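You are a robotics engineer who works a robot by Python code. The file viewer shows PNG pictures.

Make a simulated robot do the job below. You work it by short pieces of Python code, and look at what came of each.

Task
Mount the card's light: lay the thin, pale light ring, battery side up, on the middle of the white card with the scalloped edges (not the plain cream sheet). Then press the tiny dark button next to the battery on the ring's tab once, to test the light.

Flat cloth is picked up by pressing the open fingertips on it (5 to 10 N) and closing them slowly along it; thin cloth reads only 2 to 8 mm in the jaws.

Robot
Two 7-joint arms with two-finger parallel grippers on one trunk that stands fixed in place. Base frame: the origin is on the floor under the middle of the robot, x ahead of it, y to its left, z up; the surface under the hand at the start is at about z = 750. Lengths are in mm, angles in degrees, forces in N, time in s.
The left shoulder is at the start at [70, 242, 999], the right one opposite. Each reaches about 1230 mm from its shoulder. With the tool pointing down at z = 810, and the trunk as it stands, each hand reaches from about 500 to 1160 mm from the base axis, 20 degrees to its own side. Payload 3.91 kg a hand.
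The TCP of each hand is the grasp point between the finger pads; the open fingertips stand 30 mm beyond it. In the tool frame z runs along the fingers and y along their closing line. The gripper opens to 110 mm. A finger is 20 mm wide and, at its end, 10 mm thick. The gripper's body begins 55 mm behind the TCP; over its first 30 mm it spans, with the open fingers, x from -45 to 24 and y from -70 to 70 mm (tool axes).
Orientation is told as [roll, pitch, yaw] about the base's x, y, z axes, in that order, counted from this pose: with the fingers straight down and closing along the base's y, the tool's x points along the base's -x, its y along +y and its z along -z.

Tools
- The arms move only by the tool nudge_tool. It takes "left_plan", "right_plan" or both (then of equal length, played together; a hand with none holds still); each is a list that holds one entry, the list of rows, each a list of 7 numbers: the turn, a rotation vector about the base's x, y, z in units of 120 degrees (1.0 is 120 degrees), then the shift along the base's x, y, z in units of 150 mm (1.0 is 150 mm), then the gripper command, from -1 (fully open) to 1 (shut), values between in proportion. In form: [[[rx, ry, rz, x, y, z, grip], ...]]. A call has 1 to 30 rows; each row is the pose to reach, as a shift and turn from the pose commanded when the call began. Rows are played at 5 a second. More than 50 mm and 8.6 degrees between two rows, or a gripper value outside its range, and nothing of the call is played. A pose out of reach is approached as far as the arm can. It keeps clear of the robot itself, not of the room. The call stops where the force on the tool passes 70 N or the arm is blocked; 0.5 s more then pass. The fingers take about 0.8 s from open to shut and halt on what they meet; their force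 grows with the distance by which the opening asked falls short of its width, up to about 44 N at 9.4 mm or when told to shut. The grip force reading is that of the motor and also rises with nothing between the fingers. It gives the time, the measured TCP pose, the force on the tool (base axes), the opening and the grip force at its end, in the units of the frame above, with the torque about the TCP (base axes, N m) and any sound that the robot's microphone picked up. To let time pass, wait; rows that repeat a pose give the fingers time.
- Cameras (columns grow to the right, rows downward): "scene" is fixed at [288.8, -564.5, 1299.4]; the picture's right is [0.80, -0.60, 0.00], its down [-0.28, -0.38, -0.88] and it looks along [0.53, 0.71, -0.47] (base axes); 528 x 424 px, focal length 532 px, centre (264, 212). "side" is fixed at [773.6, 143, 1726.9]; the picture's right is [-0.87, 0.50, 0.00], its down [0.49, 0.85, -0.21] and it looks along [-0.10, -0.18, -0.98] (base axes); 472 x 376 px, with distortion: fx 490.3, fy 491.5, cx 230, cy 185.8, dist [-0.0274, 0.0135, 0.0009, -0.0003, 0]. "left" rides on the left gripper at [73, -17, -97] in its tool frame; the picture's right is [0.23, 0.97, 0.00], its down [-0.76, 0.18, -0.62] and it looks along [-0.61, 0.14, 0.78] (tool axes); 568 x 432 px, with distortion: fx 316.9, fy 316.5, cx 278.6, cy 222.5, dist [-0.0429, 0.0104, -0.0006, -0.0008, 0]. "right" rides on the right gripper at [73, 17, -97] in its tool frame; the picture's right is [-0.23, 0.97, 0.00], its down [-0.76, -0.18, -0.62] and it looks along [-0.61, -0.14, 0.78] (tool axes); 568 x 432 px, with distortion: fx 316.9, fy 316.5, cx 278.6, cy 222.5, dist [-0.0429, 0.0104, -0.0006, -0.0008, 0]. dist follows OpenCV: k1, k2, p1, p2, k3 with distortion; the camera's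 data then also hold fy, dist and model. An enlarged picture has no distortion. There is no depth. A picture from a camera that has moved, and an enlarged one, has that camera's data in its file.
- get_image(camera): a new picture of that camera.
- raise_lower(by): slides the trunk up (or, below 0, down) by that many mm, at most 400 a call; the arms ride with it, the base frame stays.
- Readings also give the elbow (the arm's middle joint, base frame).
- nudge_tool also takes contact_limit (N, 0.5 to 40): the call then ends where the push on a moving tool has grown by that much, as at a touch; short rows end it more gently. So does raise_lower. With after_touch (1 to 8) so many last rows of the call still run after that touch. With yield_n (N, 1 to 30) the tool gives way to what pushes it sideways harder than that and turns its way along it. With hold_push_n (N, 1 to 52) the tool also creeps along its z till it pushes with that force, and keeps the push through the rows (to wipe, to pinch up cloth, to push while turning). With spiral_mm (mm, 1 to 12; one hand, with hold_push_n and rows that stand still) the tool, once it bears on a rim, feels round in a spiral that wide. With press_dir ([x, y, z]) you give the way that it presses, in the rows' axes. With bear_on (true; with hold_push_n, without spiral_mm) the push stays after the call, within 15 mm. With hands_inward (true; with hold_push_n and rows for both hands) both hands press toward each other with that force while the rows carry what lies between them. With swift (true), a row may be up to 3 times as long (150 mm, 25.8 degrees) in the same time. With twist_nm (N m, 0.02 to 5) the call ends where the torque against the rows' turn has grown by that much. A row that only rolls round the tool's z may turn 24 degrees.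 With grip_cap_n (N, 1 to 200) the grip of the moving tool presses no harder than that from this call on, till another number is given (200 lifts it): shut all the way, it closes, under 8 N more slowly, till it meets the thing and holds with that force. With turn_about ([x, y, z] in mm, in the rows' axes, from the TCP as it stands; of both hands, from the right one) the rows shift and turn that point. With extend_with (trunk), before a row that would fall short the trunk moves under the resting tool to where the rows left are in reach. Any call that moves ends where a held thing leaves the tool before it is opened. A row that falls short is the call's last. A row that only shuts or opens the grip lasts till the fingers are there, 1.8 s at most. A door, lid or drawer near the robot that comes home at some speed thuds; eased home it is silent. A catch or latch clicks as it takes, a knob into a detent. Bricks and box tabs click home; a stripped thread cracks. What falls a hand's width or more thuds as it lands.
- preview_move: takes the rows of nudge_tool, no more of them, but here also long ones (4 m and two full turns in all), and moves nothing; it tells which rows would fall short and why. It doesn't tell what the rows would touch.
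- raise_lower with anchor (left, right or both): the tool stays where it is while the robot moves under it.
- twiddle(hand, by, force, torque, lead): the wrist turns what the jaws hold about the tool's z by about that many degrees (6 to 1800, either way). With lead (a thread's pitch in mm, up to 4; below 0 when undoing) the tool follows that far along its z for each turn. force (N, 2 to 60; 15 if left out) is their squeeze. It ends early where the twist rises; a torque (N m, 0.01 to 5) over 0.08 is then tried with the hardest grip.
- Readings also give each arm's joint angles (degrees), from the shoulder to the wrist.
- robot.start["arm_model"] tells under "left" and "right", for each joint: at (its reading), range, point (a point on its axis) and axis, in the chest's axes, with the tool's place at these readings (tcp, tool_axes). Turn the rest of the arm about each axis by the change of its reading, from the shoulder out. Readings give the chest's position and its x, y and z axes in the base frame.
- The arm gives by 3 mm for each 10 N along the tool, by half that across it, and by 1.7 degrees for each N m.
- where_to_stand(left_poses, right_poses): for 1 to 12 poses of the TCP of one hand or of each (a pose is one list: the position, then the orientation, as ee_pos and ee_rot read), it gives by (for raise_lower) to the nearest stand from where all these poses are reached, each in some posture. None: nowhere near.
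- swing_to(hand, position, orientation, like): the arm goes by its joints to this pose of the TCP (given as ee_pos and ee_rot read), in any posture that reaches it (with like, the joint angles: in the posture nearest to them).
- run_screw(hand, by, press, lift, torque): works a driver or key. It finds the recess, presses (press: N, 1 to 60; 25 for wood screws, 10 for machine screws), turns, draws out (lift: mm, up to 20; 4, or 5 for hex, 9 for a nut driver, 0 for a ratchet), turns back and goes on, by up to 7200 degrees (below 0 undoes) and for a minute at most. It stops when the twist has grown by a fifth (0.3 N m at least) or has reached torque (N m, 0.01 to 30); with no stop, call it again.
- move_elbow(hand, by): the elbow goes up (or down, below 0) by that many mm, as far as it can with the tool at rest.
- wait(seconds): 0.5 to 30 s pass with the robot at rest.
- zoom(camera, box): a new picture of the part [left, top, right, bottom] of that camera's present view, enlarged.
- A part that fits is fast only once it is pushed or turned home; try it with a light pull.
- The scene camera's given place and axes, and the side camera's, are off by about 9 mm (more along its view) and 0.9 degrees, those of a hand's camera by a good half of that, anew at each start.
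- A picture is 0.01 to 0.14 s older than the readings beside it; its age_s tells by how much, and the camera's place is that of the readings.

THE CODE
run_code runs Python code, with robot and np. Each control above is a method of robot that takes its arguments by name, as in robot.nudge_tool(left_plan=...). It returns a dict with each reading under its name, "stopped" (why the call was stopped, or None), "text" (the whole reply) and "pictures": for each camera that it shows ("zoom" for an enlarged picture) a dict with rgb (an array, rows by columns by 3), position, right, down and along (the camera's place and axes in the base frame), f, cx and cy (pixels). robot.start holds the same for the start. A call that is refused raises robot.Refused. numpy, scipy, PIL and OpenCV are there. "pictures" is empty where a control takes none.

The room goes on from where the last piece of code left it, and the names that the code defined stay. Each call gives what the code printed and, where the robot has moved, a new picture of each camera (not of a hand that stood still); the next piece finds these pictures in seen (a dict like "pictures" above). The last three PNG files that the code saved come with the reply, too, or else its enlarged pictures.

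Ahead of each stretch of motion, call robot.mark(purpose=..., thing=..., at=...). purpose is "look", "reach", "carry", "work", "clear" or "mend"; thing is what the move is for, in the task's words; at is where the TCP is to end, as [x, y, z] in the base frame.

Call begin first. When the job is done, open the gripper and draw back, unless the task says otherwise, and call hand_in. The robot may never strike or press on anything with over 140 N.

Request:
begin()

```text
The code runs in /workdir/runs/start0.
t: 0.0
left_ee_pos: [819.2, 341.0, 932.4]
left_ee_rot: [-0.1, 0.1, 0.0]
left_wrist_force: [0.1, -0.4, -0.1]
left_wrist_torque: [-0.03, 0.0, -0.02]
left_finger_gap: 110.2
left_finger_force: 0.1
left_joint angles: [75.0, 47.5, -53.5, 95.3, 80.9, -115.4, 42.5]
left_elbow: [452.1, 622.0, 918.2]
right_ee_pos: [744.9, -267.7, 1036.5]
right_ee_rot: [0.1, 0.1, -0.1]
right_wrist_force: [-0.2, 0.9, -0.1]
right_wrist_torque: [-0.03, 0.02, 0.02]
right_finger_gap: 109.9
right_finger_force: 0.1
right_joint angles: [89.8, 48.1, -63.5, 103.4, 95.8, -115.3, 56.5]
right_elbow: [457.9, -624.9, 1013.5]
trunk travel left (down, up): [-444.0, 496.0]
chest position: [9.8, 0.4, 997.2]
chest axes: [[0.9999, -0.0002, -0.0101], [0.0002, 1.0, -0.0002], [0.0101, 0.0002, 0.9999]]
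at 0 s; pictures: scene, right, left, side
```

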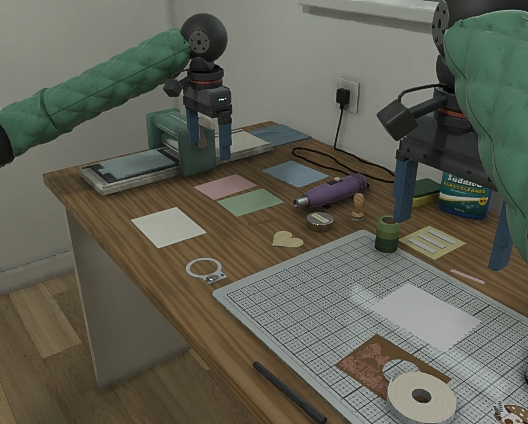

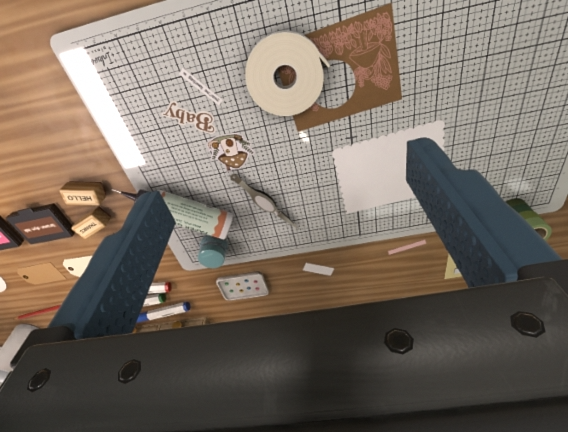

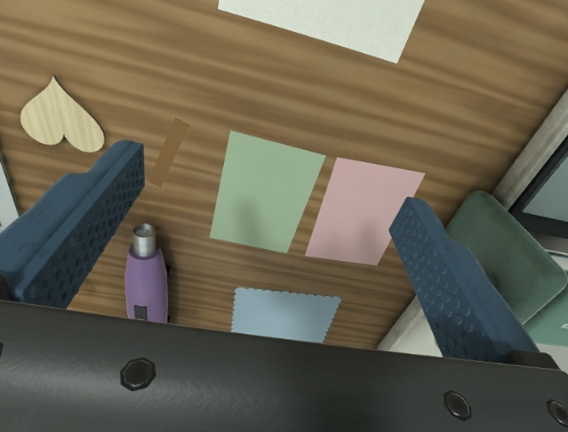

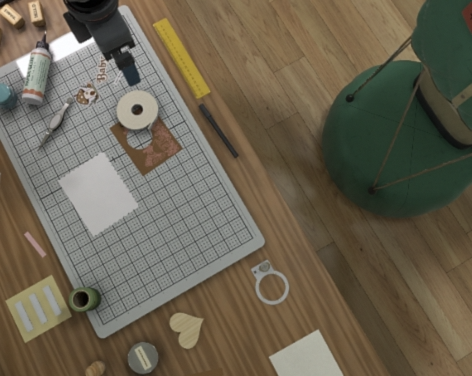

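```python
from PIL import Image
import cv2
print(robot.start.keys())
for k,p in robot.start['pictures'].items(): print(k,{a:b for a,b in p.items() if a!='rgb'})
z1=robot.zoom(camera='side',box=[240,250,304,314])
z2=robot.zoom(camera='scene',box=[175,245,240,297])
z3=robot.zoom(camera='side',box=[45,140,155,250])
print(z1['text'])
print({a:b for a,b in z1['pictures']['zoom'].items() if a!='rgb'})
```

```text
dict_keys(['stopped', 'text', 't', 'left_ee_pos', 'left_ee_rot', 'left_wrist_force', 'left_wrist_torque', 'left_finger_gap', 'left_finger_force', 'left_joint angles', 'left_elbow', 'right_ee_pos', 'right_ee_rot', 'right_wrist_force', 'right_wrist_torque', 'right_finger_gap', 'right_finger_force', 'right_joint angles', 'right_elbow', 'trunk travel left (down, up)', 'chest position', 'chest axes', 'pictures', 'arm_model'])
scene {'position': array([ 288.8, -564.5, 1299.4]), 'right': array([ 0.8023, -0.5969,  0.    ]), 'down': array([-0.2824, -0.3796, -0.881 ]), 'along': array([ 0.5259,  0.7068, -0.4731]), 'f': 531.7, 'cx': 264.0, 'cy': 212.0, 'age_s': 0.11}
right {'position': array([ 673.4, -251.3, 1132.6]), 'right': array([ 0.2283,  0.9736, -0.0016]), 'down': array([ 0.7624, -0.1777,  0.6223]), 'along': array([ 0.6055, -0.1434, -0.7828]), 'f': 316.9, 'cx': 278.6, 'cy': 222.5, 'fy': 316.5, 'dist': array([-0.0429,  0.0104, -0.0006, -0.0008,  0.    ]), 'model': 'radial', 'age_s': 0.112}
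left {'position': array([ 745.4,  324.2, 1031. ]), 'right': array([-2.270e-01,  9.739e-01,  6.000e-04]), 'down': array([0.7622, 0.1772, 0.6226]), 'along': array([ 0.6062,  0.1418, -0.7826]), 'f': 316.9, 'cx': 278.6, 'cy': 222.5, 'fy': 316.5, 'dist': array([-0.0429,  0.0104, -0.0006, -0.0008,  0.    ]), 'model': 'radial', 'age_s': 0.094}
side {'position': array([ 773.6,  143. , 1726.9]), 'right': array([-0.8664,  0.4993,  0.    ]), 'down': array([ 0.4885,  0.8477, -0.2067]), 'along': array([-0.1032, -0.1791, -0.9784]), 'f': 490.3, 'cx': 230.0, 'cy': 185.8, 'fy': 491.5, 'dist': array([-0.0274,  0.0135,  0.0009, -0.0003,  0.    ]), 'model': 'radial', 'age_s': 0.114}
5.87 times; it has an f, cx and cy of its own
{'position': array([ 773.6,  143. , 1726.9]), 'right': array([-0.8664,  0.4993,  0.    ]), 'down': array([ 0.4885,  0.8477, -0.2067]), 'along': array([-0.1032, -0.1791, -0.9784]), 'f': 2880.2, 'cx': -11.3, 'cy': -376.4, 'age_s': 0.114}
at 0 s; pictures: 002_zoom.png, 003_zoom.png, 004_zoom.png
```

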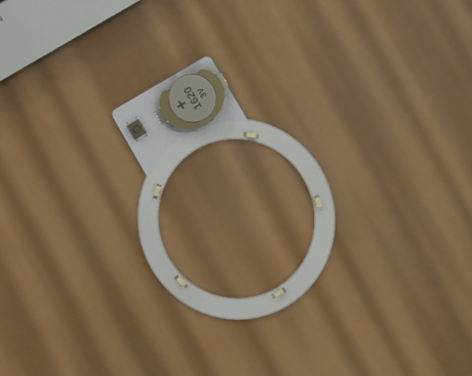

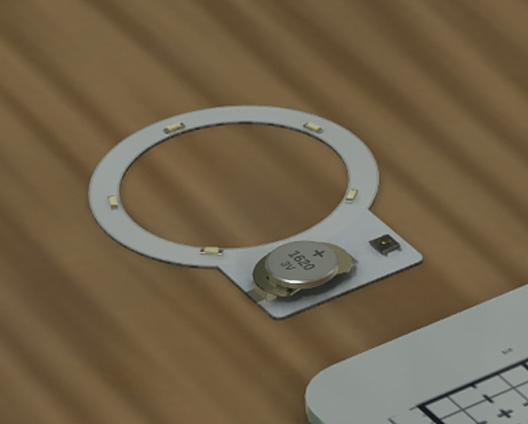

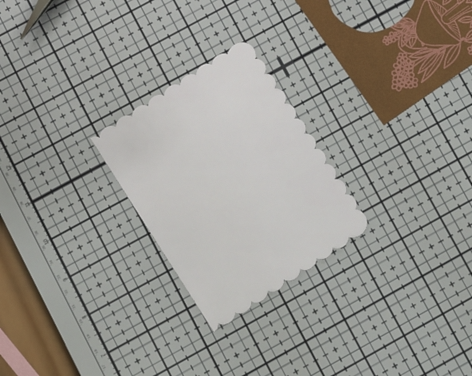

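```python
def ray(p,u,v):
    fx=p['f'];fy=p.get('fy',fx)
    if 'dist' in p and p['dist'] is not None:
        K=np.array([[fx,0,p['cx']],[0,fy,p['cy']],[0,0,1]])
        x,y=cv2.undistortPoints(np.array([[[u,v]]],float),K,np.array(p['dist'],float))[0,0]
    else: x=(u-p['cx'])/fx;y=(v-p['cy'])/fy
    d=np.array(p['along'])+x*np.array(p['right'])+y*np.array(p['down'])
    return np.array(p['position'],float),d/np.linalg.norm(d)
def onz(p,u,v,z):
    o,d=ray(p,u,v);return o+d*(z-o[2])/d[2]
def tri(obs):
    A=np.zeros((3,3));b=np.zeros(3);R=[]
    for p,u,v in obs:
        o,d=ray(p,u,v);M=np.eye(3)-np.outer(d,d);A+=M;b+=M@o;R.append((o,M))
    X=np.linalg.solve(A,b)
    return X,[round(float(np.linalg.norm(M@(X-o))),1) for o,M in R]
def proj(p,X):
    d=np.array(X,float)-p['position'];c=np.array([d@p['right'],d@p['down'],d@p['along']])
    fx=p['f'];fy=p.get('fy',fx)
    K=np.array([[fx,0,p['cx']],[0,fy,p['cy']],[0,0,1]])
    return cv2.projectPoints(c[None],np.zeros(3),np.zeros(3),K,np.array(p.get('dist',np.zeros(5)),float))[0][0,0]
np.set_printoptions(precision=1,suppress=True)
Z1,Z2,Z3=[z['pictures']['zoom'] for z in (z1,z2,z3)]
pairs={'btn':((136.5,129),(385,242)),'led1':((251,135),(211,250)),'led2':((319,202),(112,201)),'led3':((279,293),(174,127)),'led4':((181,282),(313,127)),'led5':((157.5,191),(352,194)),'bat':((193,97),(302,261))}
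for k,(a,b) in pairs.items():
    print(k,tri([(Z1,*a),(Z2,*b)]),onz(Z1,*a,751),onz(Z2,*b,751))
for a in [(93,138),(247,38),(371,227),(215,331)]: print(onz(Z3,*a,753))
z4=robot.zoom(camera='scene',box=[360,270,495,360])
z5=robot.zoom(camera='right',box=[320,105,460,225])
z6=robot.zoom(camera='side',box=[200,200,376,376])
```

```text
btn (array([713.5, 137.8, 728.2]), [1.0, 1.0]) [714.  138.5 751. ] [697.3 109.1 751. ]
led1 (array([680.4, 159.2, 727.8]), [0.7, 0.7]) [681.9 159.2 751. ] [665.  129.4 751. ]
led2 (array([671.9, 190. , 727.8]), [0.8, 0.8]) [673.6 189.3 751. ] [657.  158.9 751. ]
led3 (array([699.4, 209. , 727.5]), [0.9, 0.9]) [700.4 207.9 751. ] [683.2 176.6 751. ]
led4 (array([726.2, 189.3, 727.3]), [0.9, 0.9]) [726.6 188.7 751. ] [708.8 157.5 751. ]
led5 (array([718. , 159.2, 727.9]), [1.1, 1.1]) [718.3 159.4 751. ] [701.5 129.2 751. ]
bat (array([691.6, 138.2, 731.9]), [1.1, 1.1]) [692.3 138.8 751. ] [678.9 113.9 751. ]
[ 968.8 -220.2  753. ]
[ 861.3 -229.6  753. ]
[850.3 -89.9 753. ]
[957.5 -80.9 753. ]
at 0 s; pictures: 005_zoom.png, 006_zoom.png, 007_zoom.png
```

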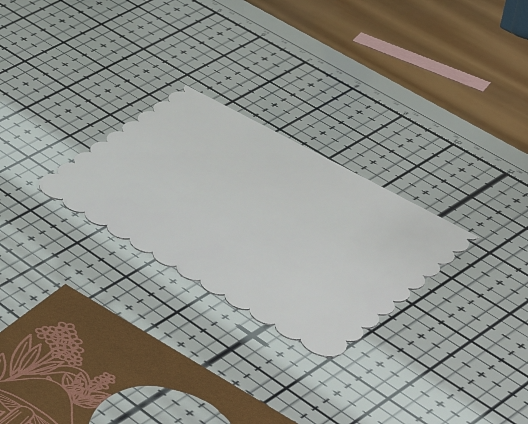

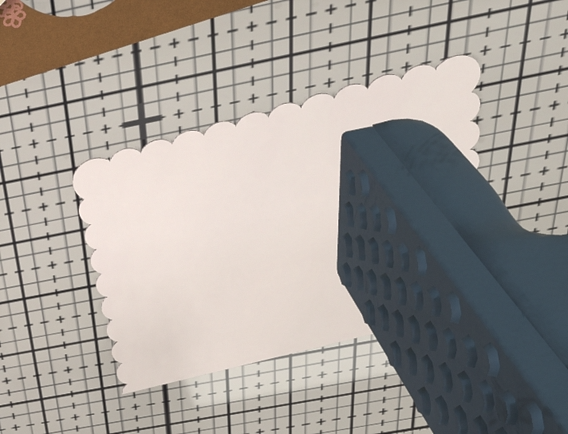

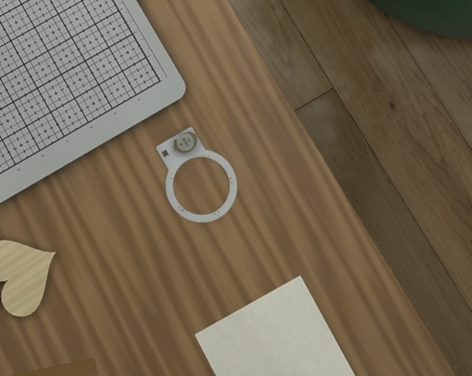

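```python
f1=robot.zoom(camera='left',box=[80,120,180,200])
f2=robot.zoom(camera='left',box=[370,180,470,260])
f3=robot.zoom(camera='scene',box=[380,170,528,290])
```

```text
at 0 s; pictures: 008_zoom.png, 009_zoom.png, 010_zoom.png
```

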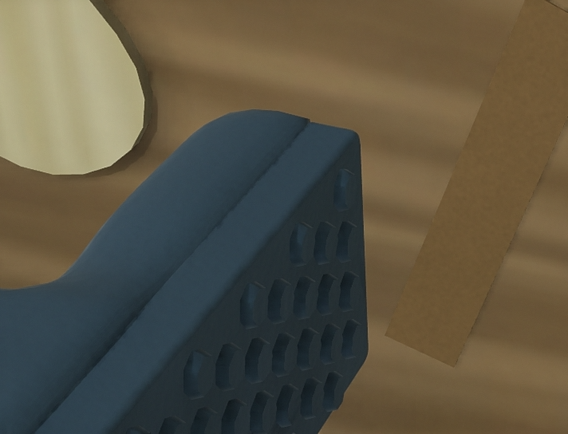

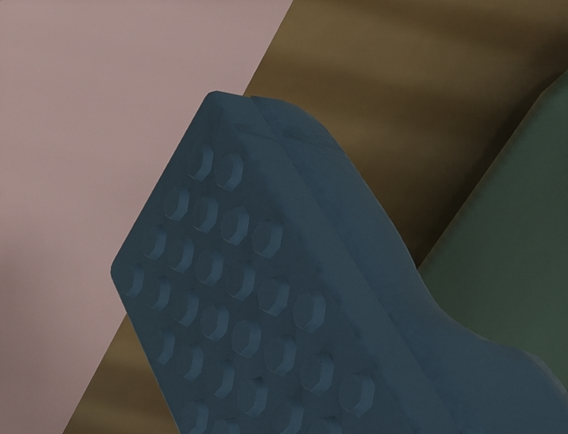

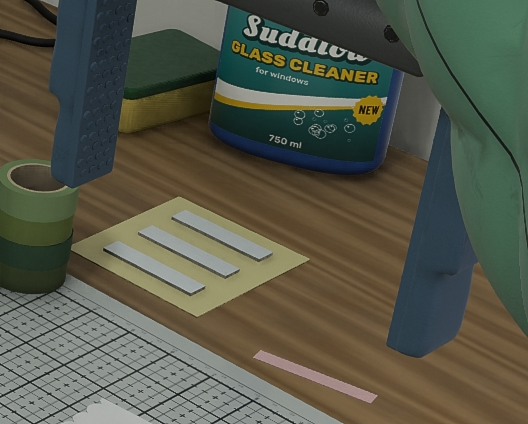

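```python
from scipy.spatial.transform import Rotation as Rot
from scipy.optimize import least_squares
R0=np.diag([-1.,1,-1])
def Rtool(rpy): return Rot.from_euler('xyz',rpy,degrees=True).as_matrix()@R0
S=robot.start
F1,F2,F3=[z['pictures']['zoom'] for z in (f1,f2,f3)]
P=np.array(S['left_ee_pos']);R=Rtool(S['left_ee_rot'])
for F,s in ((F1,-1),(F2,1)):
    for x in (10,-10): print(s,x,proj(F,P+R@np.array([x,s*55,30])))
print('cam in tool',R.T@(F1['position']-P),np.round(1000*R.T@F1['right']),np.round(1000*R.T@F1['down']),np.round(1000*R.T@F1['along']))
L=S['pictures']['left'];Sd=S['pictures']['side'];Sc=S['pictures']['scene']
Z6=z6['pictures']['zoom'];Z5=z5['pictures']['zoom'];Z4=z4['pictures']['zoom']
print('heart tip',onz(L,54,75,752),onz(Z6,55,251,752),onz(Sc,272,246,752))
print('card',onz(Z5,123,393,753),onz(Z3,93,138,753),onz(Z4,476,238,753))
def rows(cur,pts,grips,rots=None):
    out=[]
    for i,p in enumerate(pts):
        r=np.zeros(3) if rots is None else np.array(rots[i],float)
        g=grips if np.isscalar(grips) else grips[i]
        out.append([*(r/120).tolist(),*((np.array(p,float)-cur)/150).tolist(),float(g)])
    return [out]
print(robot.preview_move(left_plan=rows(P,[[690,140,850],[690,140,780],[800,0,830],[900,-200,783],[935,-200,783]],-1))['text'])
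print(S['arm_model']['left'])
```

```text
-1 10 [431.4  74.1]
-1 -10 [433.3 289.4]
1 10 [145.5  17.5]
1 -10 [ 51.1 192.6]
cam in tool [ 74.  -17.  -98.4] [227. 974.  -2.] [-761.  176. -624.] [-608.  143.  781.]
heart tip [850.6 156.3 752. ] [844.2 163.7 752. ] [826.4 131.9 752. ]
card [ 973.4 -218.1  753. ] [ 968.8 -220.2  753. ] [ 953.2 -244.   753. ]
every row is in reach
{'at': [74.97, 47.47, -53.54, 95.32, 80.94, -115.41, 42.45], 'range': [[-66.0, 170.0], [-23.0, 147.0], [-147.0, 147.0], [2.0, 144.0], [-164.0, 164.0], [-115.0, 115.0], [-172.0, 172.0]], 'point': [[59.9, 155.6, 1.4], [59.9, 242.3, 1.4], [166.1, 361.8, -25.9], [440.7, 620.6, -73.8], [572.6, 548.6, -8.1], [796.1, 341.6, 141.6], [797.2, 341.7, 86.7]], 'axis': [[0.0, -1.0, -0.0002], [0.2495, -0.0002, 0.9684], [-0.6546, -0.737, 0.1685], [0.2234, -0.4015, -0.8882], [-0.6585, 0.6097, -0.4412], [-0.6745, -0.7381, -0.0134], [-0.0189, -0.0008, 0.9998]], 'slides': [False, False, False, False, False, False, False], 'tcp': [799.7, 341.8, -48.3], 'tool_axes': [[-0.9998, -0.0005, -0.0189], [-0.0005, 1.0, 0.0008], [0.0189, 0.0008, -0.9998]]}
at 0 s; pictures: scene, side
```

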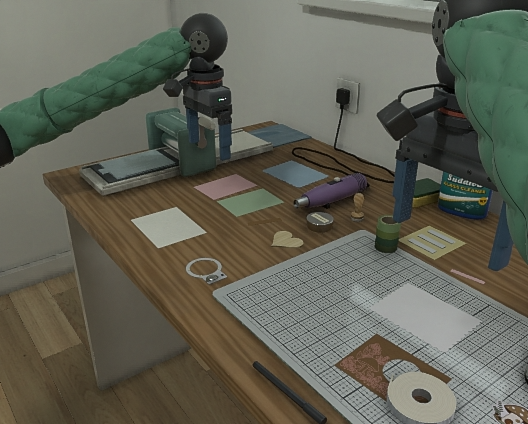

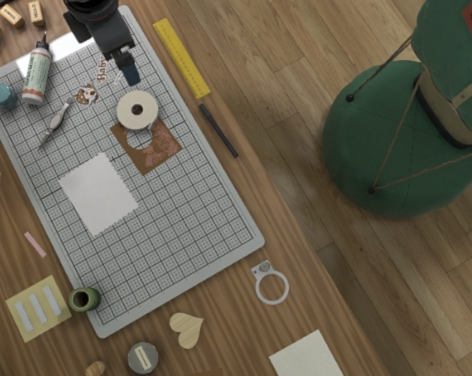

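```python
g1=robot.zoom(camera='right',box=[110,175,210,255])
g2=robot.zoom(camera='right',box=[370,120,470,200])
G1,G2=[z['pictures']['zoom'] for z in (g1,g2)]
Pr=np.array(S['right_ee_pos']);Rr=Rtool(S['right_ee_rot'])
for F,s in ((G1,-1),(G2,1)):
    for x in (10,-10): print(s,x,proj(F,Pr+Rr@np.array([x,s*55,30])))
for s in (1,-1):
    for x in (10,-10): print('scene',s,x,proj(F3,Pr+Rr@np.array([x,s*55,30])))
print('cam in tool',Rr.T@(G1['position']-Pr))
```

```text
-1 10 [283.   35.9]
-1 -10 [380.8 216.2]
1 10 [191.9  59.7]
1 -10 [188.3 281.3]
scene 1 10 [ 42.  143.5]
scene 1 -10 [ 82.3 127. ]
scene -1 10 [332.1 287.8]
scene -1 -10 [372.5 266.1]
cam in tool [ 71.7  16.4 -95.9]
at 0 s; pictures: 013_zoom.png, 014_zoom.png
```

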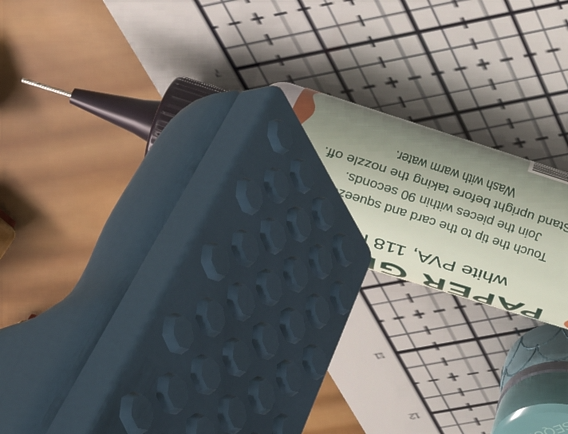

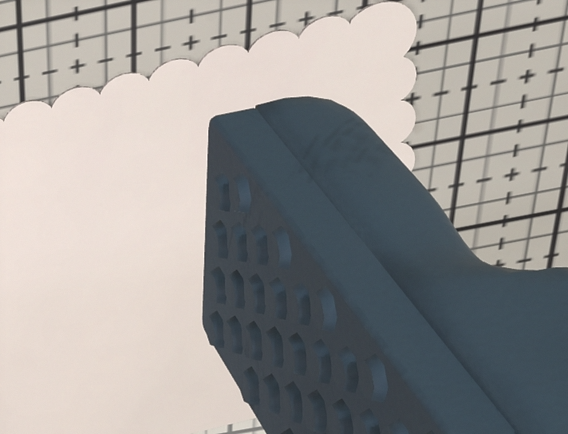

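```python
def gcmd(mm): return 1-2*mm/110.
def ease(n): 
    t=np.arange(1,n+1)/n
    return 3*t**2-2*t**3
cmd=P.copy()
tgt=np.array([694.,134,850])
e=ease(12)
robot.mark(purpose='reach',thing='light ring',at=[694,134,782])
r1=robot.nudge_tool(left_plan=rows(cmd,[cmd+(tgt-cmd)*s for s in e],[gcmd(110+(60-110)*s) for s in e]))
cmd=tgt.copy()
print(r1['text'])
print({k:v for k,v in r1['pictures'].get('left',{}).items() if k!='rgb'})
```

```text
t: 3.5
left_ee_pos: [691.5, 134.6, 851.0]
left_ee_rot: [0.1, -0.2, 0.0]
left_wrist_force: [0.1, -0.8, -0.1]
left_wrist_torque: [0.0, 0.03, -0.03]
left_finger_gap: 61.1
left_finger_force: 0.2
left_joint angles: [83.4, 43.4, -76.4, 115.0, 88.8, -100.0, 71.0]
left_elbow: [485.6, 585.6, 957.5]
right_ee_pos: [744.8, -269.1, 1034.7]
right_ee_rot: [0.1, 0.2, -0.1]
right_wrist_force: [0.0, -0.3, 0.3]
right_wrist_torque: [-0.01, -0.01, -0.03]
right_finger_gap: 109.9
right_finger_force: 0.0
right_joint angles: [89.8, 48.0, -63.5, 103.3, 95.9, -115.4, 56.5]
right_elbow: [457.9, -624.9, 1013.5]
left joints allow a turn about the tool's z of: [240.0, -100.0]
trunk travel left (down, up): [-444.0, 496.0]
chest position: [10.5, -1.7, 998.3]
chest axes: [[1.0, 0.0, -0.0099], [0.0, 1.0, 0.0006], [0.0099, -0.0006, 1.0]]
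{}
at 3 s; pictures: scene, left, side
```

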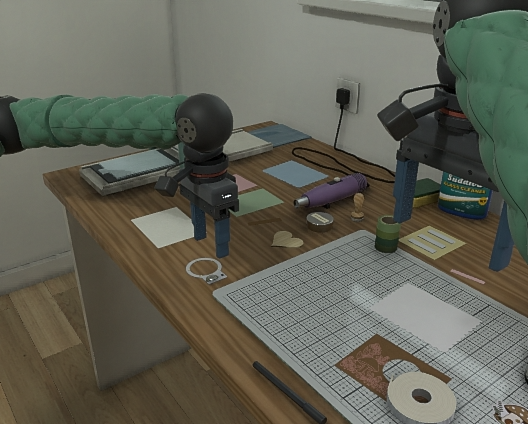

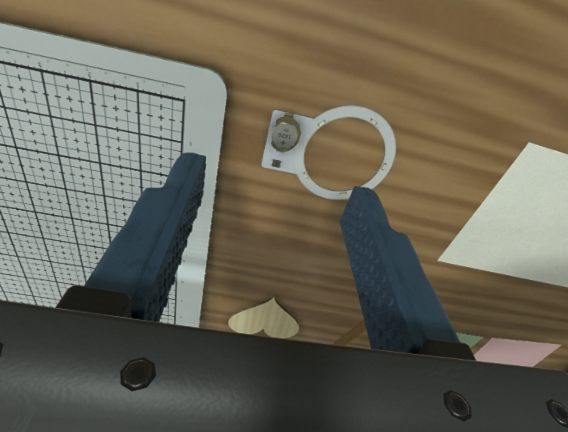

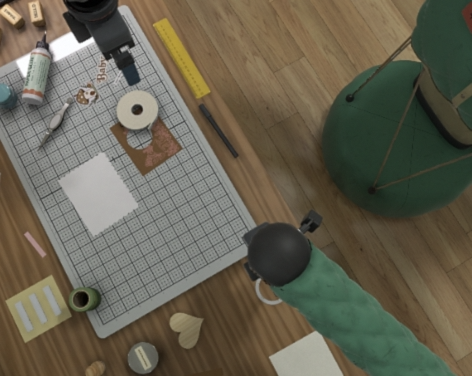

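```python
L1=seen['left']
h0=robot.zoom(camera='left',box=[255,95,405,209]);H0=h0['pictures']['zoom']
h1=robot.zoom(camera='left',box=[150,135,250,215]);H1=h1['pictures']['zoom']
h2=robot.zoom(camera='left',box=[320,170,420,250]);H2=h2['pictures']['zoom']
print(h0.keys())
P1=np.array(r1['left_ee_pos']);R1=Rtool(r1['left_ee_rot'])
for F in (L1,H0,H1): print(F['position'],R1.T@(F['position']-P1),np.round(1000*R1.T@F['right']),np.round(1000*R1.T@F['down']),np.round(1000*R1.T@F['along']))
```

```text
dict_keys(['stopped', 'text', '3.74 times; it has an f, cx and cy of its own', 'pictures'])
[617.2 116.8 947.5] [ 74.  -17.6 -96.8] [228. 974.   1.] [-762.  178. -623.] [-607.  141.  782.]
[617.2 116.8 947.5] [ 74.  -17.6 -96.8] [228. 974.   1.] [-762.  178. -623.] [-607.  141.  782.]
[617.2 116.8 947.5] [ 74.  -17.6 -96.8] [228. 974.   1.] [-762.  178. -623.] [-607.  141.  782.]
at 3 s; pictures: 017_zoom.png, 018_zoom.png, 019_zoom.png
```

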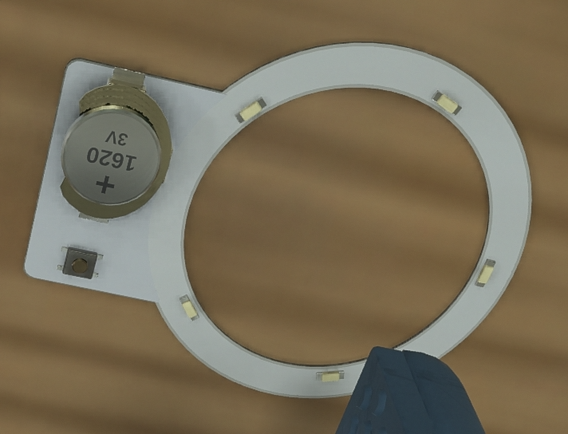

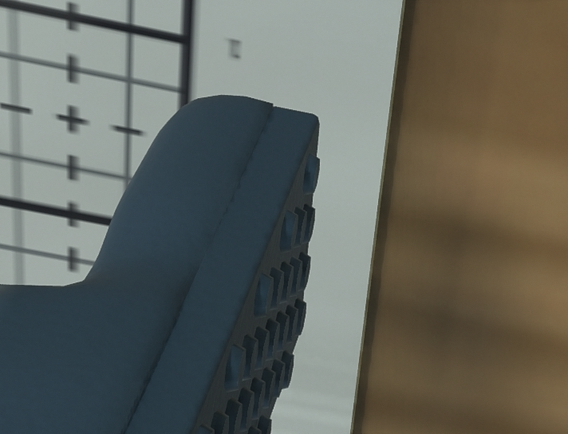

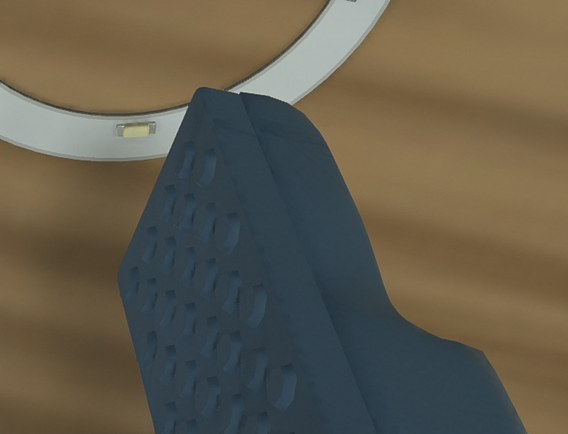

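```python
def sub(p,u,v,w=4):
    g=cv2.cvtColor(np.ascontiguousarray(p['rgb']).astype(np.uint8),cv2.COLOR_RGB2GRAY)
    c=cv2.cornerSubPix(g,np.array([[[u,v]]],np.float32),(w,w),(-1,-1),(3,40,0.01))[0,0]
    return (float(c[0])+.5,float(c[1])+.5) if np.hypot(c[0]-u,c[1]-v)<3 else (u,v)
OBS=[] # name, cam, pic, u, v, sigma(px)
def add(n,cam,p,uv,s): OBS.append((n,cam,p,uv[0],uv[1],s))
for k,(a,b) in pairs.items(): add(k,'side',Z1,a,1.5);add(k,'scene',Z2,b,2)
for k,a in dict(btn=(79,265),bat=(112,157),led1=(251,111),led2=(447,103),led3=(486,273),led4=(331,377),led5=(188,309)).items(): add(k,'left',H0,a,2)
add('heart','left',L,(54,75),1);add('heart','left',L1,(274,297),1);add('heart','side',Z6,(55,251),1.5);add('heart','scene',Sc,(272,246),1.2)
for n,c,p,uv in [('c1','left',L,(218,9)),('c1','left',L1,(439,260)),('c1','side',Z6,(195,333)),('c1','scene',Sc,(206,232)),
 ('c2','left',L1,(530,142)),('c2','side',Z6,(301,276)),('c2','scene',Sc,(157,249)),
 ('c3','left',L,(397,62)),('c3','scene',Sc,(175,207)),
 ('p1','left',L,(337,157)),('p1','left',L1,(492,338)),('p1','scene',Sc,(214,199)),
 ('p2','left',L,(424,173)),('p2','left',L1,(561,344)),('p2','scene',Sc,(194,187)),
 ('g1','left',L,(231,131)),('g1','scene',Sc,(237,216)),('g2','left',L,(210,238)),('g2','scene',Sc,(283,202))]:
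    q=sub(p,*uv);add(n,c,p,q,1.0)
add('k1','right',Z5,(123,393),2);add('k1','side',Z3,(93,138),1.5);add('k1','scene',Z4,(476,238),2)
add('k2','side',Z3,(215,331),1.5);add('k2','scene',Z4,(184,86),2)
# fingertip corners: cam, pic, P, R, side, xsign, gap, uv
FO=[('left',F1,P,R,-1,1,110.2,(359,131)),('left',F1,P,R,-1,-1,110.2,(367,359)),('left',F2,P,R,1,1,110.2,(210,90)),('left',F2,P,R,1,-1,110.2,(109,270)),
('left',H1,P1,R1,-1,1,61.1,(319,114)),('left',H2,P1,R1,1,1,61.1,(197,86)),('left',H2,P1,R1,1,-1,61.1,(117,277)),
('right',G1,Pr,Rr,-1,1,109.9,(280,85)),('right',G1,Pr,Rr,-1,-1,109.9,(371,260)),('right',G2,Pr,Rr,1,1,109.9,(209,118)),('right',G2,Pr,Rr,1,-1,109.9,(202,328)),
('scene',F3,Pr,Rr,1,1,109.9,(76,188)),('scene',F3,Pr,Rr,1,-1,109.9,(113,171))]
CAMS=['left','right','side','scene']
def axes(p):
    A=np.array([p['right'],p['down'],p['along']],float).T
    U,_,V=np.linalg.svd(A);return U@V
def corr(p,c):
    A=axes(p);B=A@Rot.from_rotvec(np.radians(c[3:])).as_matrix()
    q=dict(p);q['position']=np.array(p['position'])+A@c[:3];q['right'],q['down'],q['along']=B.T
    return q
def solve(extra=None,flat=('c1','c2','c3','p1','p2','g1','g2'),verbose=True):
    names=sorted({o[0] for o in OBS})
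    X0=[]
    for n in names:
        o=[o for o in OBS if o[0]==n][0];X0.append(onz(o[2],o[3],o[4],751))
    x0=np.r_[np.zeros(24),[9.7,0,0,30,750],np.ravel(X0)]
    def un(x): return {c:x[6*i:6*i+6] for i,c in enumerate(CAMS)},x[24:29],dict(zip(names,x[29:].reshape(-1,3)))
    def res(x):
        C,g,X=un(x);r=[];cache={}
        def cp(p,c):
            if id(p) not in cache: cache[id(p)]=corr(p,C[c])
            return cache[id(p)]
        for n,c,p,u,v,s in OBS: r+=list((proj(cp(p,c),X[n])-[u,v])/s)
        for c,p,PP,RR,sd,xs,gap,uv in FO:
            if c!='scene':
                PP=np.array(p['position'])-RR@np.array([73,-17 if c=='left' else 17,-97.])
            r+=list((proj(cp(p,c),PP+RR@np.array([xs*g[0]+g[1],sd*(gap/2+g[2]),g[3]]))-uv)/3)
        for c in CAMS:
            s=(np.array([3,3,6,.35,.35,.35]) if c in('left','right') else np.array([6,6,12,.6,.6,.6]))
            r+=list(C[c]/s)
        r+=[(g[0]-9.8)/.5,g[1]/.3,g[2]/1,(g[3]-30)/1.5,(g[4]-750)/5]
        r+=[(X[n][2]-g[4]-.2)/.2 for n in flat]
        r+=[(X['led%d'%i][2]-X['led1'][2])/.1 for i in range(2,6)]
        r+=[(X['k1'][2]-X['k2'][2])/.2]
        if extra: r+=extra(C,g,X)
        return np.array(r)
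    s=least_squares(res,x0,loss='soft_l1')
    C,g,X=un(s.x)
    if verbose:
        for c in CAMS: print(c,C[c][:3],np.round(C[c][3:],2).tolist())
        print('g',g,'rms',np.sqrt(np.mean(s.fun**2)))
        for n in names: print(n,X[n])
        print([(o[0],o[1],s.fun[2*i:2*i+2].round(1).tolist()) for i,o in enumerate(OBS) if np.abs(s.fun[2*i:2*i+2]).max()>2])
        print(s.fun[2*len(OBS):2*len(OBS)+2*len(FO)])
    return C,g,X
C,g,X=solve()
```

```text
left [ 0.9 -4.1  9.5] [0.95, -0.31, 0.42]
right [-0.7 -3.4  1.3] [-0.1, 0.08, -0.19]
side [0.5 0.1 2.1] [0.07, 0.03, 0.01]
scene [-6.1 -9.3 22.2] [0.53, 0.09, -0.12]
g [  9.8  -0.    0.8  29.1 751.6] rms 0.49826917093815426
bat [691.4 138.1 757.1]
btn [712.7 137.6 753.7]
c1 [770.9 287.1 751.8]
c2 [662.6 290.9 751.8]
c3 [776.4 427.3 751.8]
g1 [858.9 307.9 751.8]
g2 [987.1 300.9 751.8]
heart [842.4 163.6 753.8]
k1 [ 965.7 -218.5  758.4]
k2 [954.3 -80.  758.4]
led1 [680.6 158.4 753.2]
led2 [672.6 188.2 753.2]
led3 [699.1 206.7 753.2]
led4 [725.1 187.7 753.2]
led5 [717.1 158.4 753.2]
p1 [863.2 407.5 751.8]
p2 [860.6 496.5 751.8]
[]
[-0.7  0.1 -0.2 -0.8 -0.4 -1.2 -0.7 -0.6  1.   1.   0.9  0.4  0.2  0.6
 -0.6  0.4  0.9 -0.4 -0.2 -0.5  0.1  0.3 -0.7 -0.3  0.3 -0.3]
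at 3 s; pictures: none, as the robot has not moved
```

```python
def go(d,n,g0,g1=None,rot=(0,0,0),**kw):
    g1=g0 if g1 is None else g1
    e=ease(n);d=np.array(d,float)
    return robot.nudge_tool(left_plan=rows(np.zeros(3),[d*s for s in e],[gcmd(g0+(g1-g0)*s) for s in e],[np.array(rot,float)*s for s in e]),**kw)
def brief(r):
    print('\n'.join(l for l in r['text'].split('\n') if not l.startswith(('right_','chest','trunk'))),'\nstopped:',r['stopped'])
robot.mark(purpose='reach',thing='light ring',at=[691,138,783])
r2=go(np.array([691,138,801])-P1,5,60,28)
brief(r2)
P2=np.array(r2['left_ee_pos']);R2=Rtool(r2['left_ee_rot'])
J0=robot.zoom(camera='left',box=[230,110,450,277])['pictures']['zoom']
J1=robot.zoom(camera='left',box=[215,115,355,222])['pictures']['zoom']
J2=robot.zoom(camera='scene',box=[175,235,250,295])['pictures']['zoom']
```

```text
t: 4.8
left_ee_pos: [692.7, 138.3, 801.6]
left_ee_rot: [0.3, 0.0, 0.0]
left_wrist_force: [-0.5, 0.5, 0.7]
left_wrist_torque: [-0.03, 0.0, -0.01]
left_finger_gap: 27.9
left_finger_force: 0.1
left_joint angles: [80.1, 43.9, -78.0, 115.2, 85.2, -97.7, 70.3]
left_elbow: [479.1, 588.5, 935.5]
left joints allow a turn about the tool's z of: [240.0, -100.0] 
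stopped: None
at 5 s; pictures: scene, left, side, 021_zoom.png, 022_zoom.png, 023_zoom.png
```

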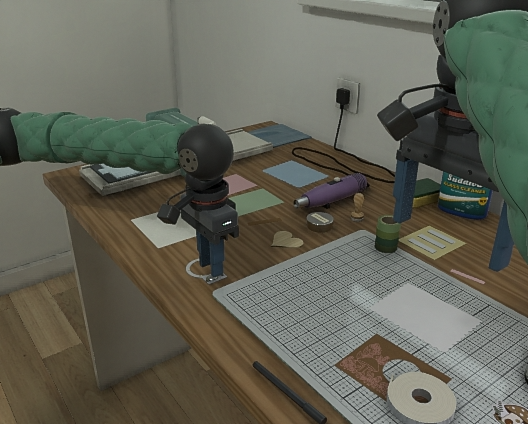

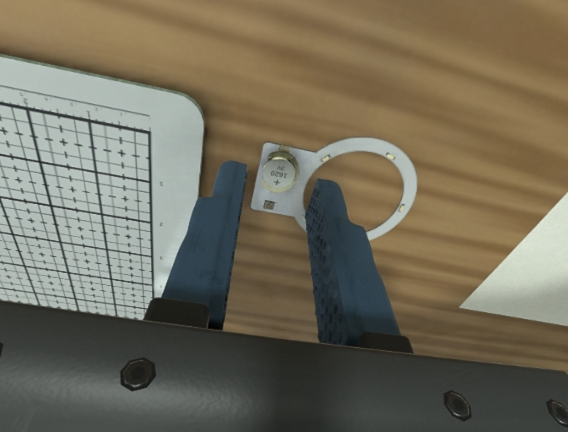

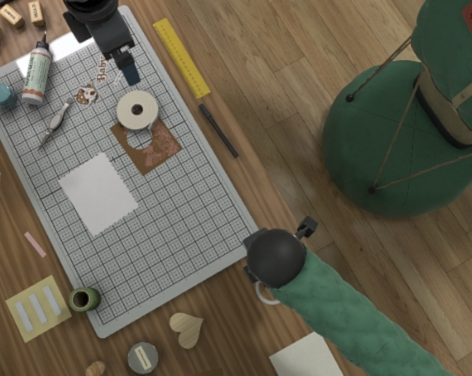

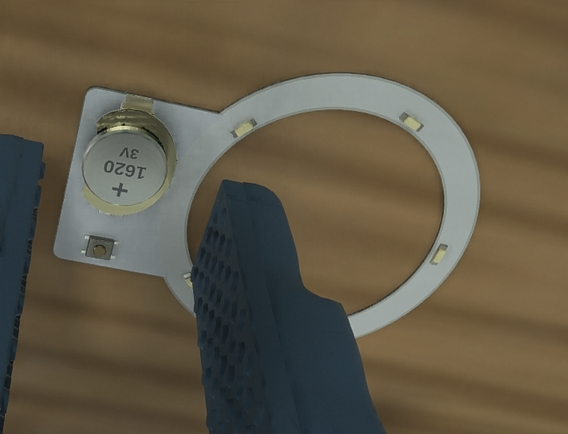

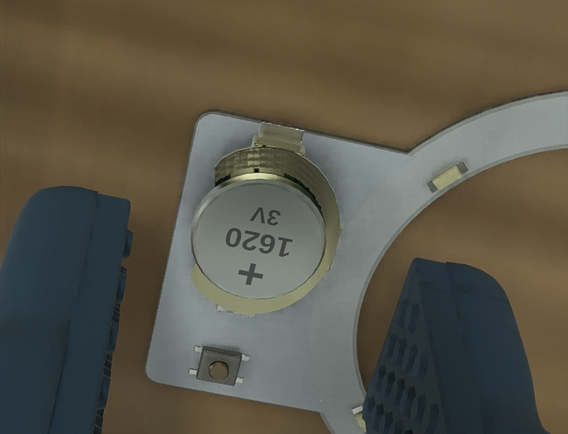

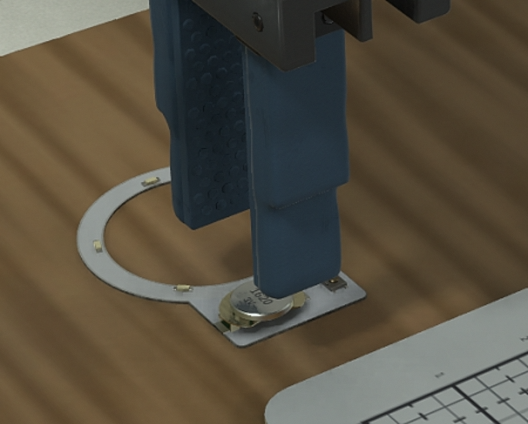

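```python
L2=seen['left']
add('btn','left',J1,(218,370),2);add('bat','left',J1,(259,240),3);add('led1','left',J1,(447,178),2)
add('led2','left',J0,(411,122),1.5);add('led3','left',J0,(439,255),1.5)
add('c1','left',L2,sub(L2,459,306),1)
FO+=[('left',J1,P2,R2,-1,1,27.9,(132,200)),('left',J1,P2,R2,1,1,27.9,(414,257)),
     ('scene',J2,P2,R2,1,1,27.9,(192,231))]
for k,a,b,c in [('t1',(199,107),(71,56),(274,320)),('t2',(143,380),(22,275),(428,258))]:
    add(k,'left',J1,a,3);add(k,'left',H0,b,3);add(k,'scene',Z2,c,3)
C,g,X=solve()
def LC(p): return corr(p,C['left'])
for n,uv,z in [('batL',(191,232),X['bat'][2]-.3),('batR',(327,247),X['bat'][2]-.3),('holdR',(341,230),X['bat'][2]-2),('holdFar',(244,315),X['bat'][2]-2),('holdNear',(272,149),X['bat'][2]-2)]:
    print(n,onz(LC(J1),*uv,z))
```

```text
left [ 0.6 -3.9  9.3] [1.01, -0.2, 0.49]
right [-0.9 -3.4  1.1] [-0.09, 0.13, -0.18]
side [0.6 0.1 2.2] [0.06, 0.03, -0.02]
scene [-5.5 -9.3 22.5] [0.54, 0.04, -0.11]
g [  9.8  -0.    0.9  29.  751.9] rms 0.5121858095057525
bat [691.3 138.4 757. ]
btn [712.6 137.9 753.7]
c1 [770.6 287.4 752.1]
c2 [662.4 291.1 752.1]
c3 [776.1 427.6 752. ]
g1 [858.6 308.1 752. ]
g2 [986.5 301.2 752.1]
heart [842.3 163.9 753.8]
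k1 [ 965.8 -218.1  758.2]
k2 [954.4 -79.6 758.2]
led1 [680.5 158.7 753.2]
led2 [672.5 188.4 753.2]
led3 [699.  206.9 753.2]
led4 [725.  187.9 753.2]
led5 [717.  158.6 753.2]
p1 [863.  407.8 752. ]
p2 [860.4 497.  752.1]
t1 [678.6 128.9 752.4]
t2 [717.5 128.8 752.1]
[]
[-0.7 -0.1 -0.3 -0.7 -0.5 -1.6 -0.8 -0.8  0.9  0.7  1.1  0.   0.2  0.4
 -0.6  0.3  0.9 -0.3 -0.2 -0.6  0.1  0.4 -0.8 -0.3  0.3 -0.4  0.2  0.6
  0.2  0.5  2.1 -0.4]
batL [692.1 130.7 756.7]
batR [690.6 146.7 756.7]
holdR [688.9 148.  755. ]
holdFar [702.9 139.4 755. ]
holdNear [680.6 137.7 755. ]
at 5 s; pictures: none, as the robot has not moved
```

```python
robot.mark(purpose='reach',thing='light ring',at=[692,139,782.5])
r3=go(np.array([692.2,138.8,782.5])-P2,6,28,contact_limit=3)
brief(r3)
P3=np.array(r3['left_ee_pos']);R3=Rtool(r3['left_ee_rot'])
K1=robot.zoom(camera='left',box=[215,135,355,242])['pictures']['zoom']
K2=robot.zoom(camera='scene',box=[175,235,250,295])['pictures']['zoom']
```

```text
t: 6.3
left_ee_pos: [691.6, 138.9, 782.6]
left_ee_rot: [0.3, 0.0, 0.0]
left_wrist_force: [-0.3, -0.1, -0.8]
left_wrist_torque: [0.01, 0.01, 0.0]
left_finger_gap: 27.9
left_finger_force: 0.0
left_joint angles: [78.8, 44.0, -78.5, 115.2, 83.8, -96.7, 70.1]
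left_elbow: [477.7, 589.9, 924.8]
left joints allow a turn about the tool's z of: [240.0, -100.0] 
stopped: None
at 6 s; pictures: scene, left, side, 026_zoom.png, 027_zoom.png
```

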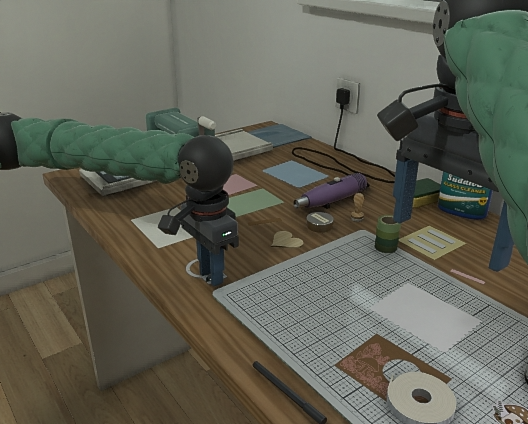

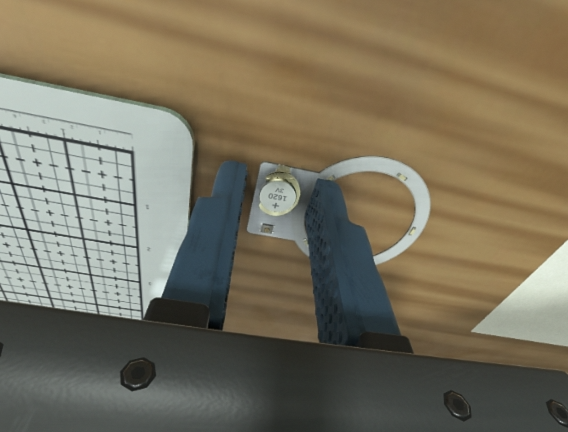

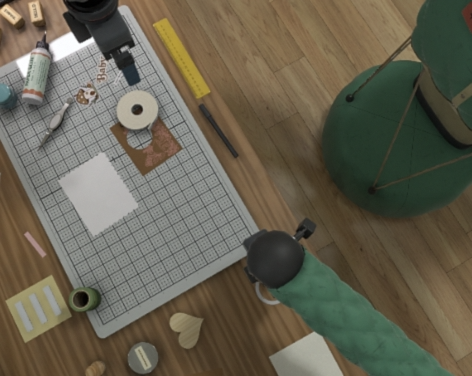

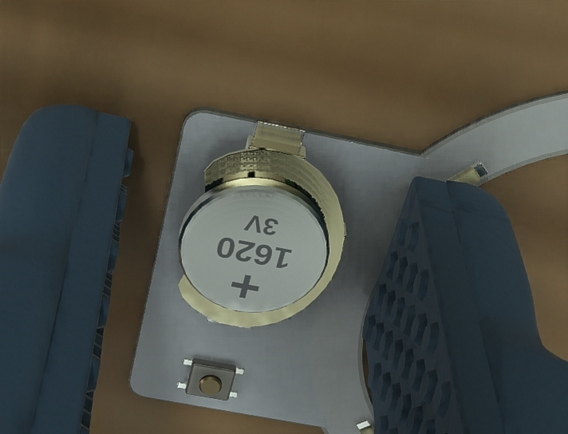

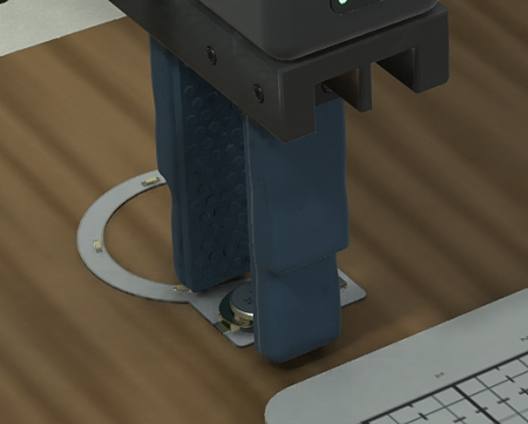

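```python
def SC(p): return corr(p,C['scene'])
print('tip',tri([(LC(K1),414,177),(SC(K2),193,297)]))
print('led1',tri([(LC(K1),464,178),(SC(Z2),211,250)]))
print('bat',tri([(LC(K1),255,252),(SC(Z2),302,261)]))
print('btn',tri([(LC(K1),210,385),(SC(Z2),385,241)]))
print('t1',tri([(LC(K1),186,106),(SC(Z2),274,320)]))
print('t2',tri([(LC(K1),127,392),(SC(Z2),428,258)]))
```

```text
tip (array([680.9, 153.2, 753.7]), [0.8, 0.8])
led1 (array([680.5, 158.3, 753.6]), [0.3, 0.3])
bat (array([691.9, 138.5, 757.1]), [0.3, 0.3])
btn (array([712.8, 137.7, 754.3]), [0.3, 0.3])
t1 (array([678.8, 128.5, 752.9]), [0.5, 0.5])
t2 (array([717.8, 128.6, 752.5]), [0.0, 0.0])
at 6 s; pictures: none, as the robot has not moved
```

```python
robot.mark(purpose='reach',thing='light ring',at=P3.tolist())
r4=robot.nudge_tool(left_plan=[[[0,0,0,0,0,0,1]]],grip_cap_n=12)
brief(r4)
M1=robot.zoom(camera='left',box=[215,135,355,242])['pictures']['zoom']
M2=robot.zoom(camera='scene',box=[175,235,250,295])['pictures']['zoom']
# card outline from the start pictures
def SD(p): return corr(p,C['side'])
def RC(p): return corr(p,C['right'])
def ortho(p,x0,x1,y0,y1,z,s=4):
    xs=np.arange(x1,x0,-1/s);ys=np.arange(y1,y0,-1/s)
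    XX,YY=np.meshgrid(xs,ys,indexing='ij');W=np.stack([XX,YY,np.full_like(XX,z)],-1).reshape(-1,3)-p['position']
    c=W@np.array([p['right'],p['down'],p['along']]).T
    K=np.array([[p['f'],0,p['cx']],[0,p.get('fy',p['f']),p['cy']],[0,0,1]])
    uv=cv2.projectPoints(c,np.zeros(3),np.zeros(3),K,np.array(p.get('dist',np.zeros(5)),float))[0].reshape(*XX.shape,2).astype(np.float32)-.5
    return cv2.remap(np.ascontiguousarray(p['rgb']).astype(np.uint8),uv[...,0],uv[...,1],cv2.INTER_LINEAR)
im=np.hstack([ortho(q,828,988,-244,-64,755,2) for q in (SD(Z3),RC(Z5),SC(Z4))])
for i in range(3): cv2.drawMarker(im,(180+360*i,160),(255,0,0),cv2.MARKER_CROSS,320,1)
Image.fromarray(im).save('card.png');Image.fromarray(M1['rgb']).save('m1.png');Image.fromarray(M2['rgb']).save('m2.png')
```

```text
t: 7.7
left_ee_pos: [691.1, 139.8, 781.6]
left_ee_rot: [0.4, -0.1, 0.0]
left_wrist_force: [-1.2, 3.1, 0.2]
left_mean force: [-0.16, 1.39, 0.15]
left_wrist_torque: [0.09, 0.0, -0.03]
left_finger_gap: 15.7
left_finger_force: 11.6
left_joint angles: [78.8, 44.1, -78.5, 115.2, 83.7, -96.7, 70.0]
left_elbow: [479.2, 592.5, 927.6]
left joints allow a turn about the tool's z of: [240.0, -100.0] 
stopped: None
at 8 s; pictures: scene, left, side, card.png, m1.png, m2.png
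```

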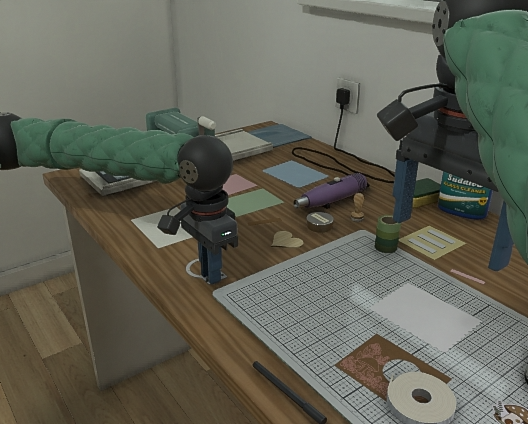

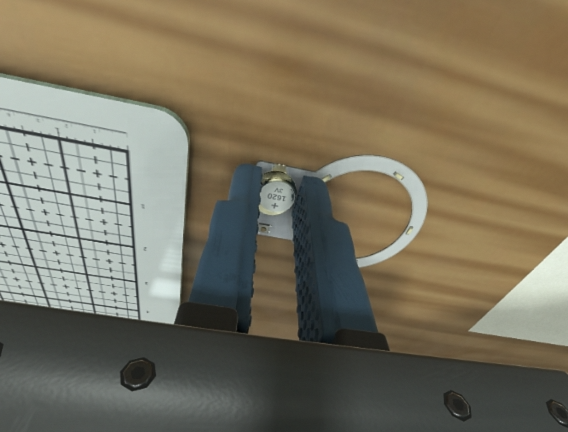

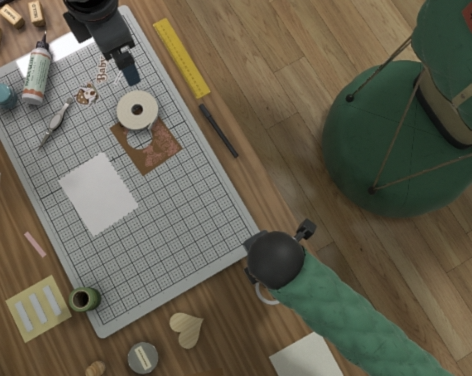

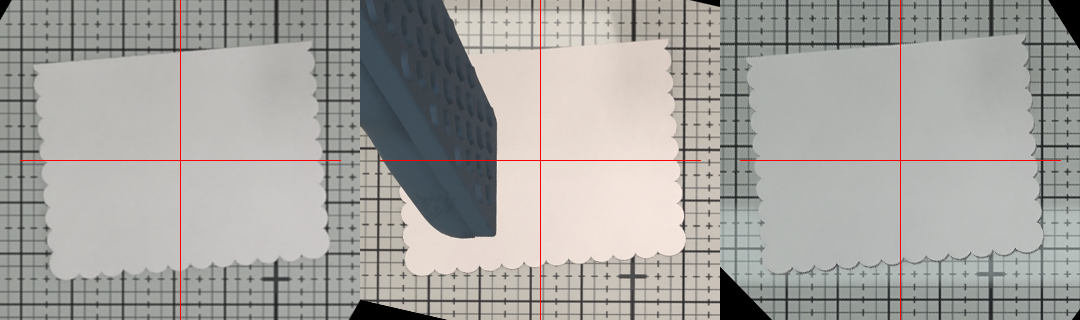

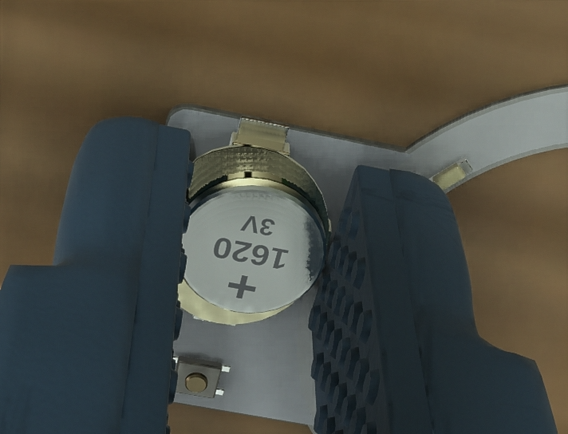

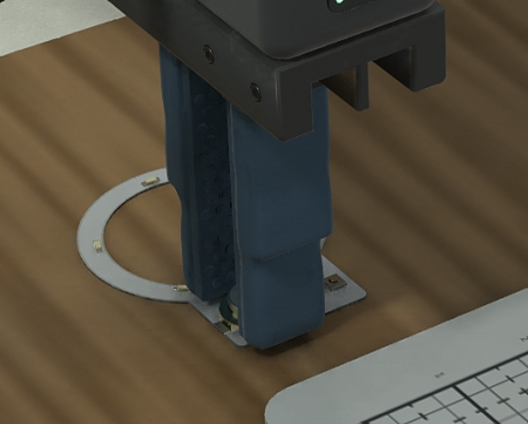

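```python
P4=np.array(r4['left_ee_pos'])
robot.mark(purpose='carry',thing='light ring',at=[904,-193,786])
r5=go([5,-8,32],5,0)
brief(r5)
P5=np.array(r5['left_ee_pos']);R5=Rtool(r5['left_ee_rot'])
N1=robot.zoom(camera='left',box=[230,120,450,287])['pictures']['zoom']
N2=robot.zoom(camera='scene',box=[175,225,255,289])['pictures']['zoom']
d=np.array([903.5,-193,808])-P5
e=ease(16)
plan=rows(np.zeros(3),[d*s+np.array([0,0,22*np.sin(np.pi*s)]) for s in e],1,[[0,0,4.7*s] for s in e])
print(robot.preview_move(left_plan=plan)['text'])
```

```text
t: 9.1
left_ee_pos: [697.1, 130.6, 815.3]
left_ee_rot: [0.3, -0.1, 0.0]
left_wrist_force: [0.1, 0.3, 0.5]
left_wrist_torque: [-0.01, -0.03, 0.01]
left_finger_gap: 15.7
left_finger_force: 11.7
left_joint angles: [81.3, 43.0, -77.9, 114.4, 86.1, -98.1, 70.5]
left_elbow: [483.8, 584.2, 942.2]
left joints allow a turn about the tool's z of: [240.0, -100.0] 
stopped: None
every row is in reach
at 9 s; pictures: scene, left, side, 034_zoom.png, 035_zoom.png
```

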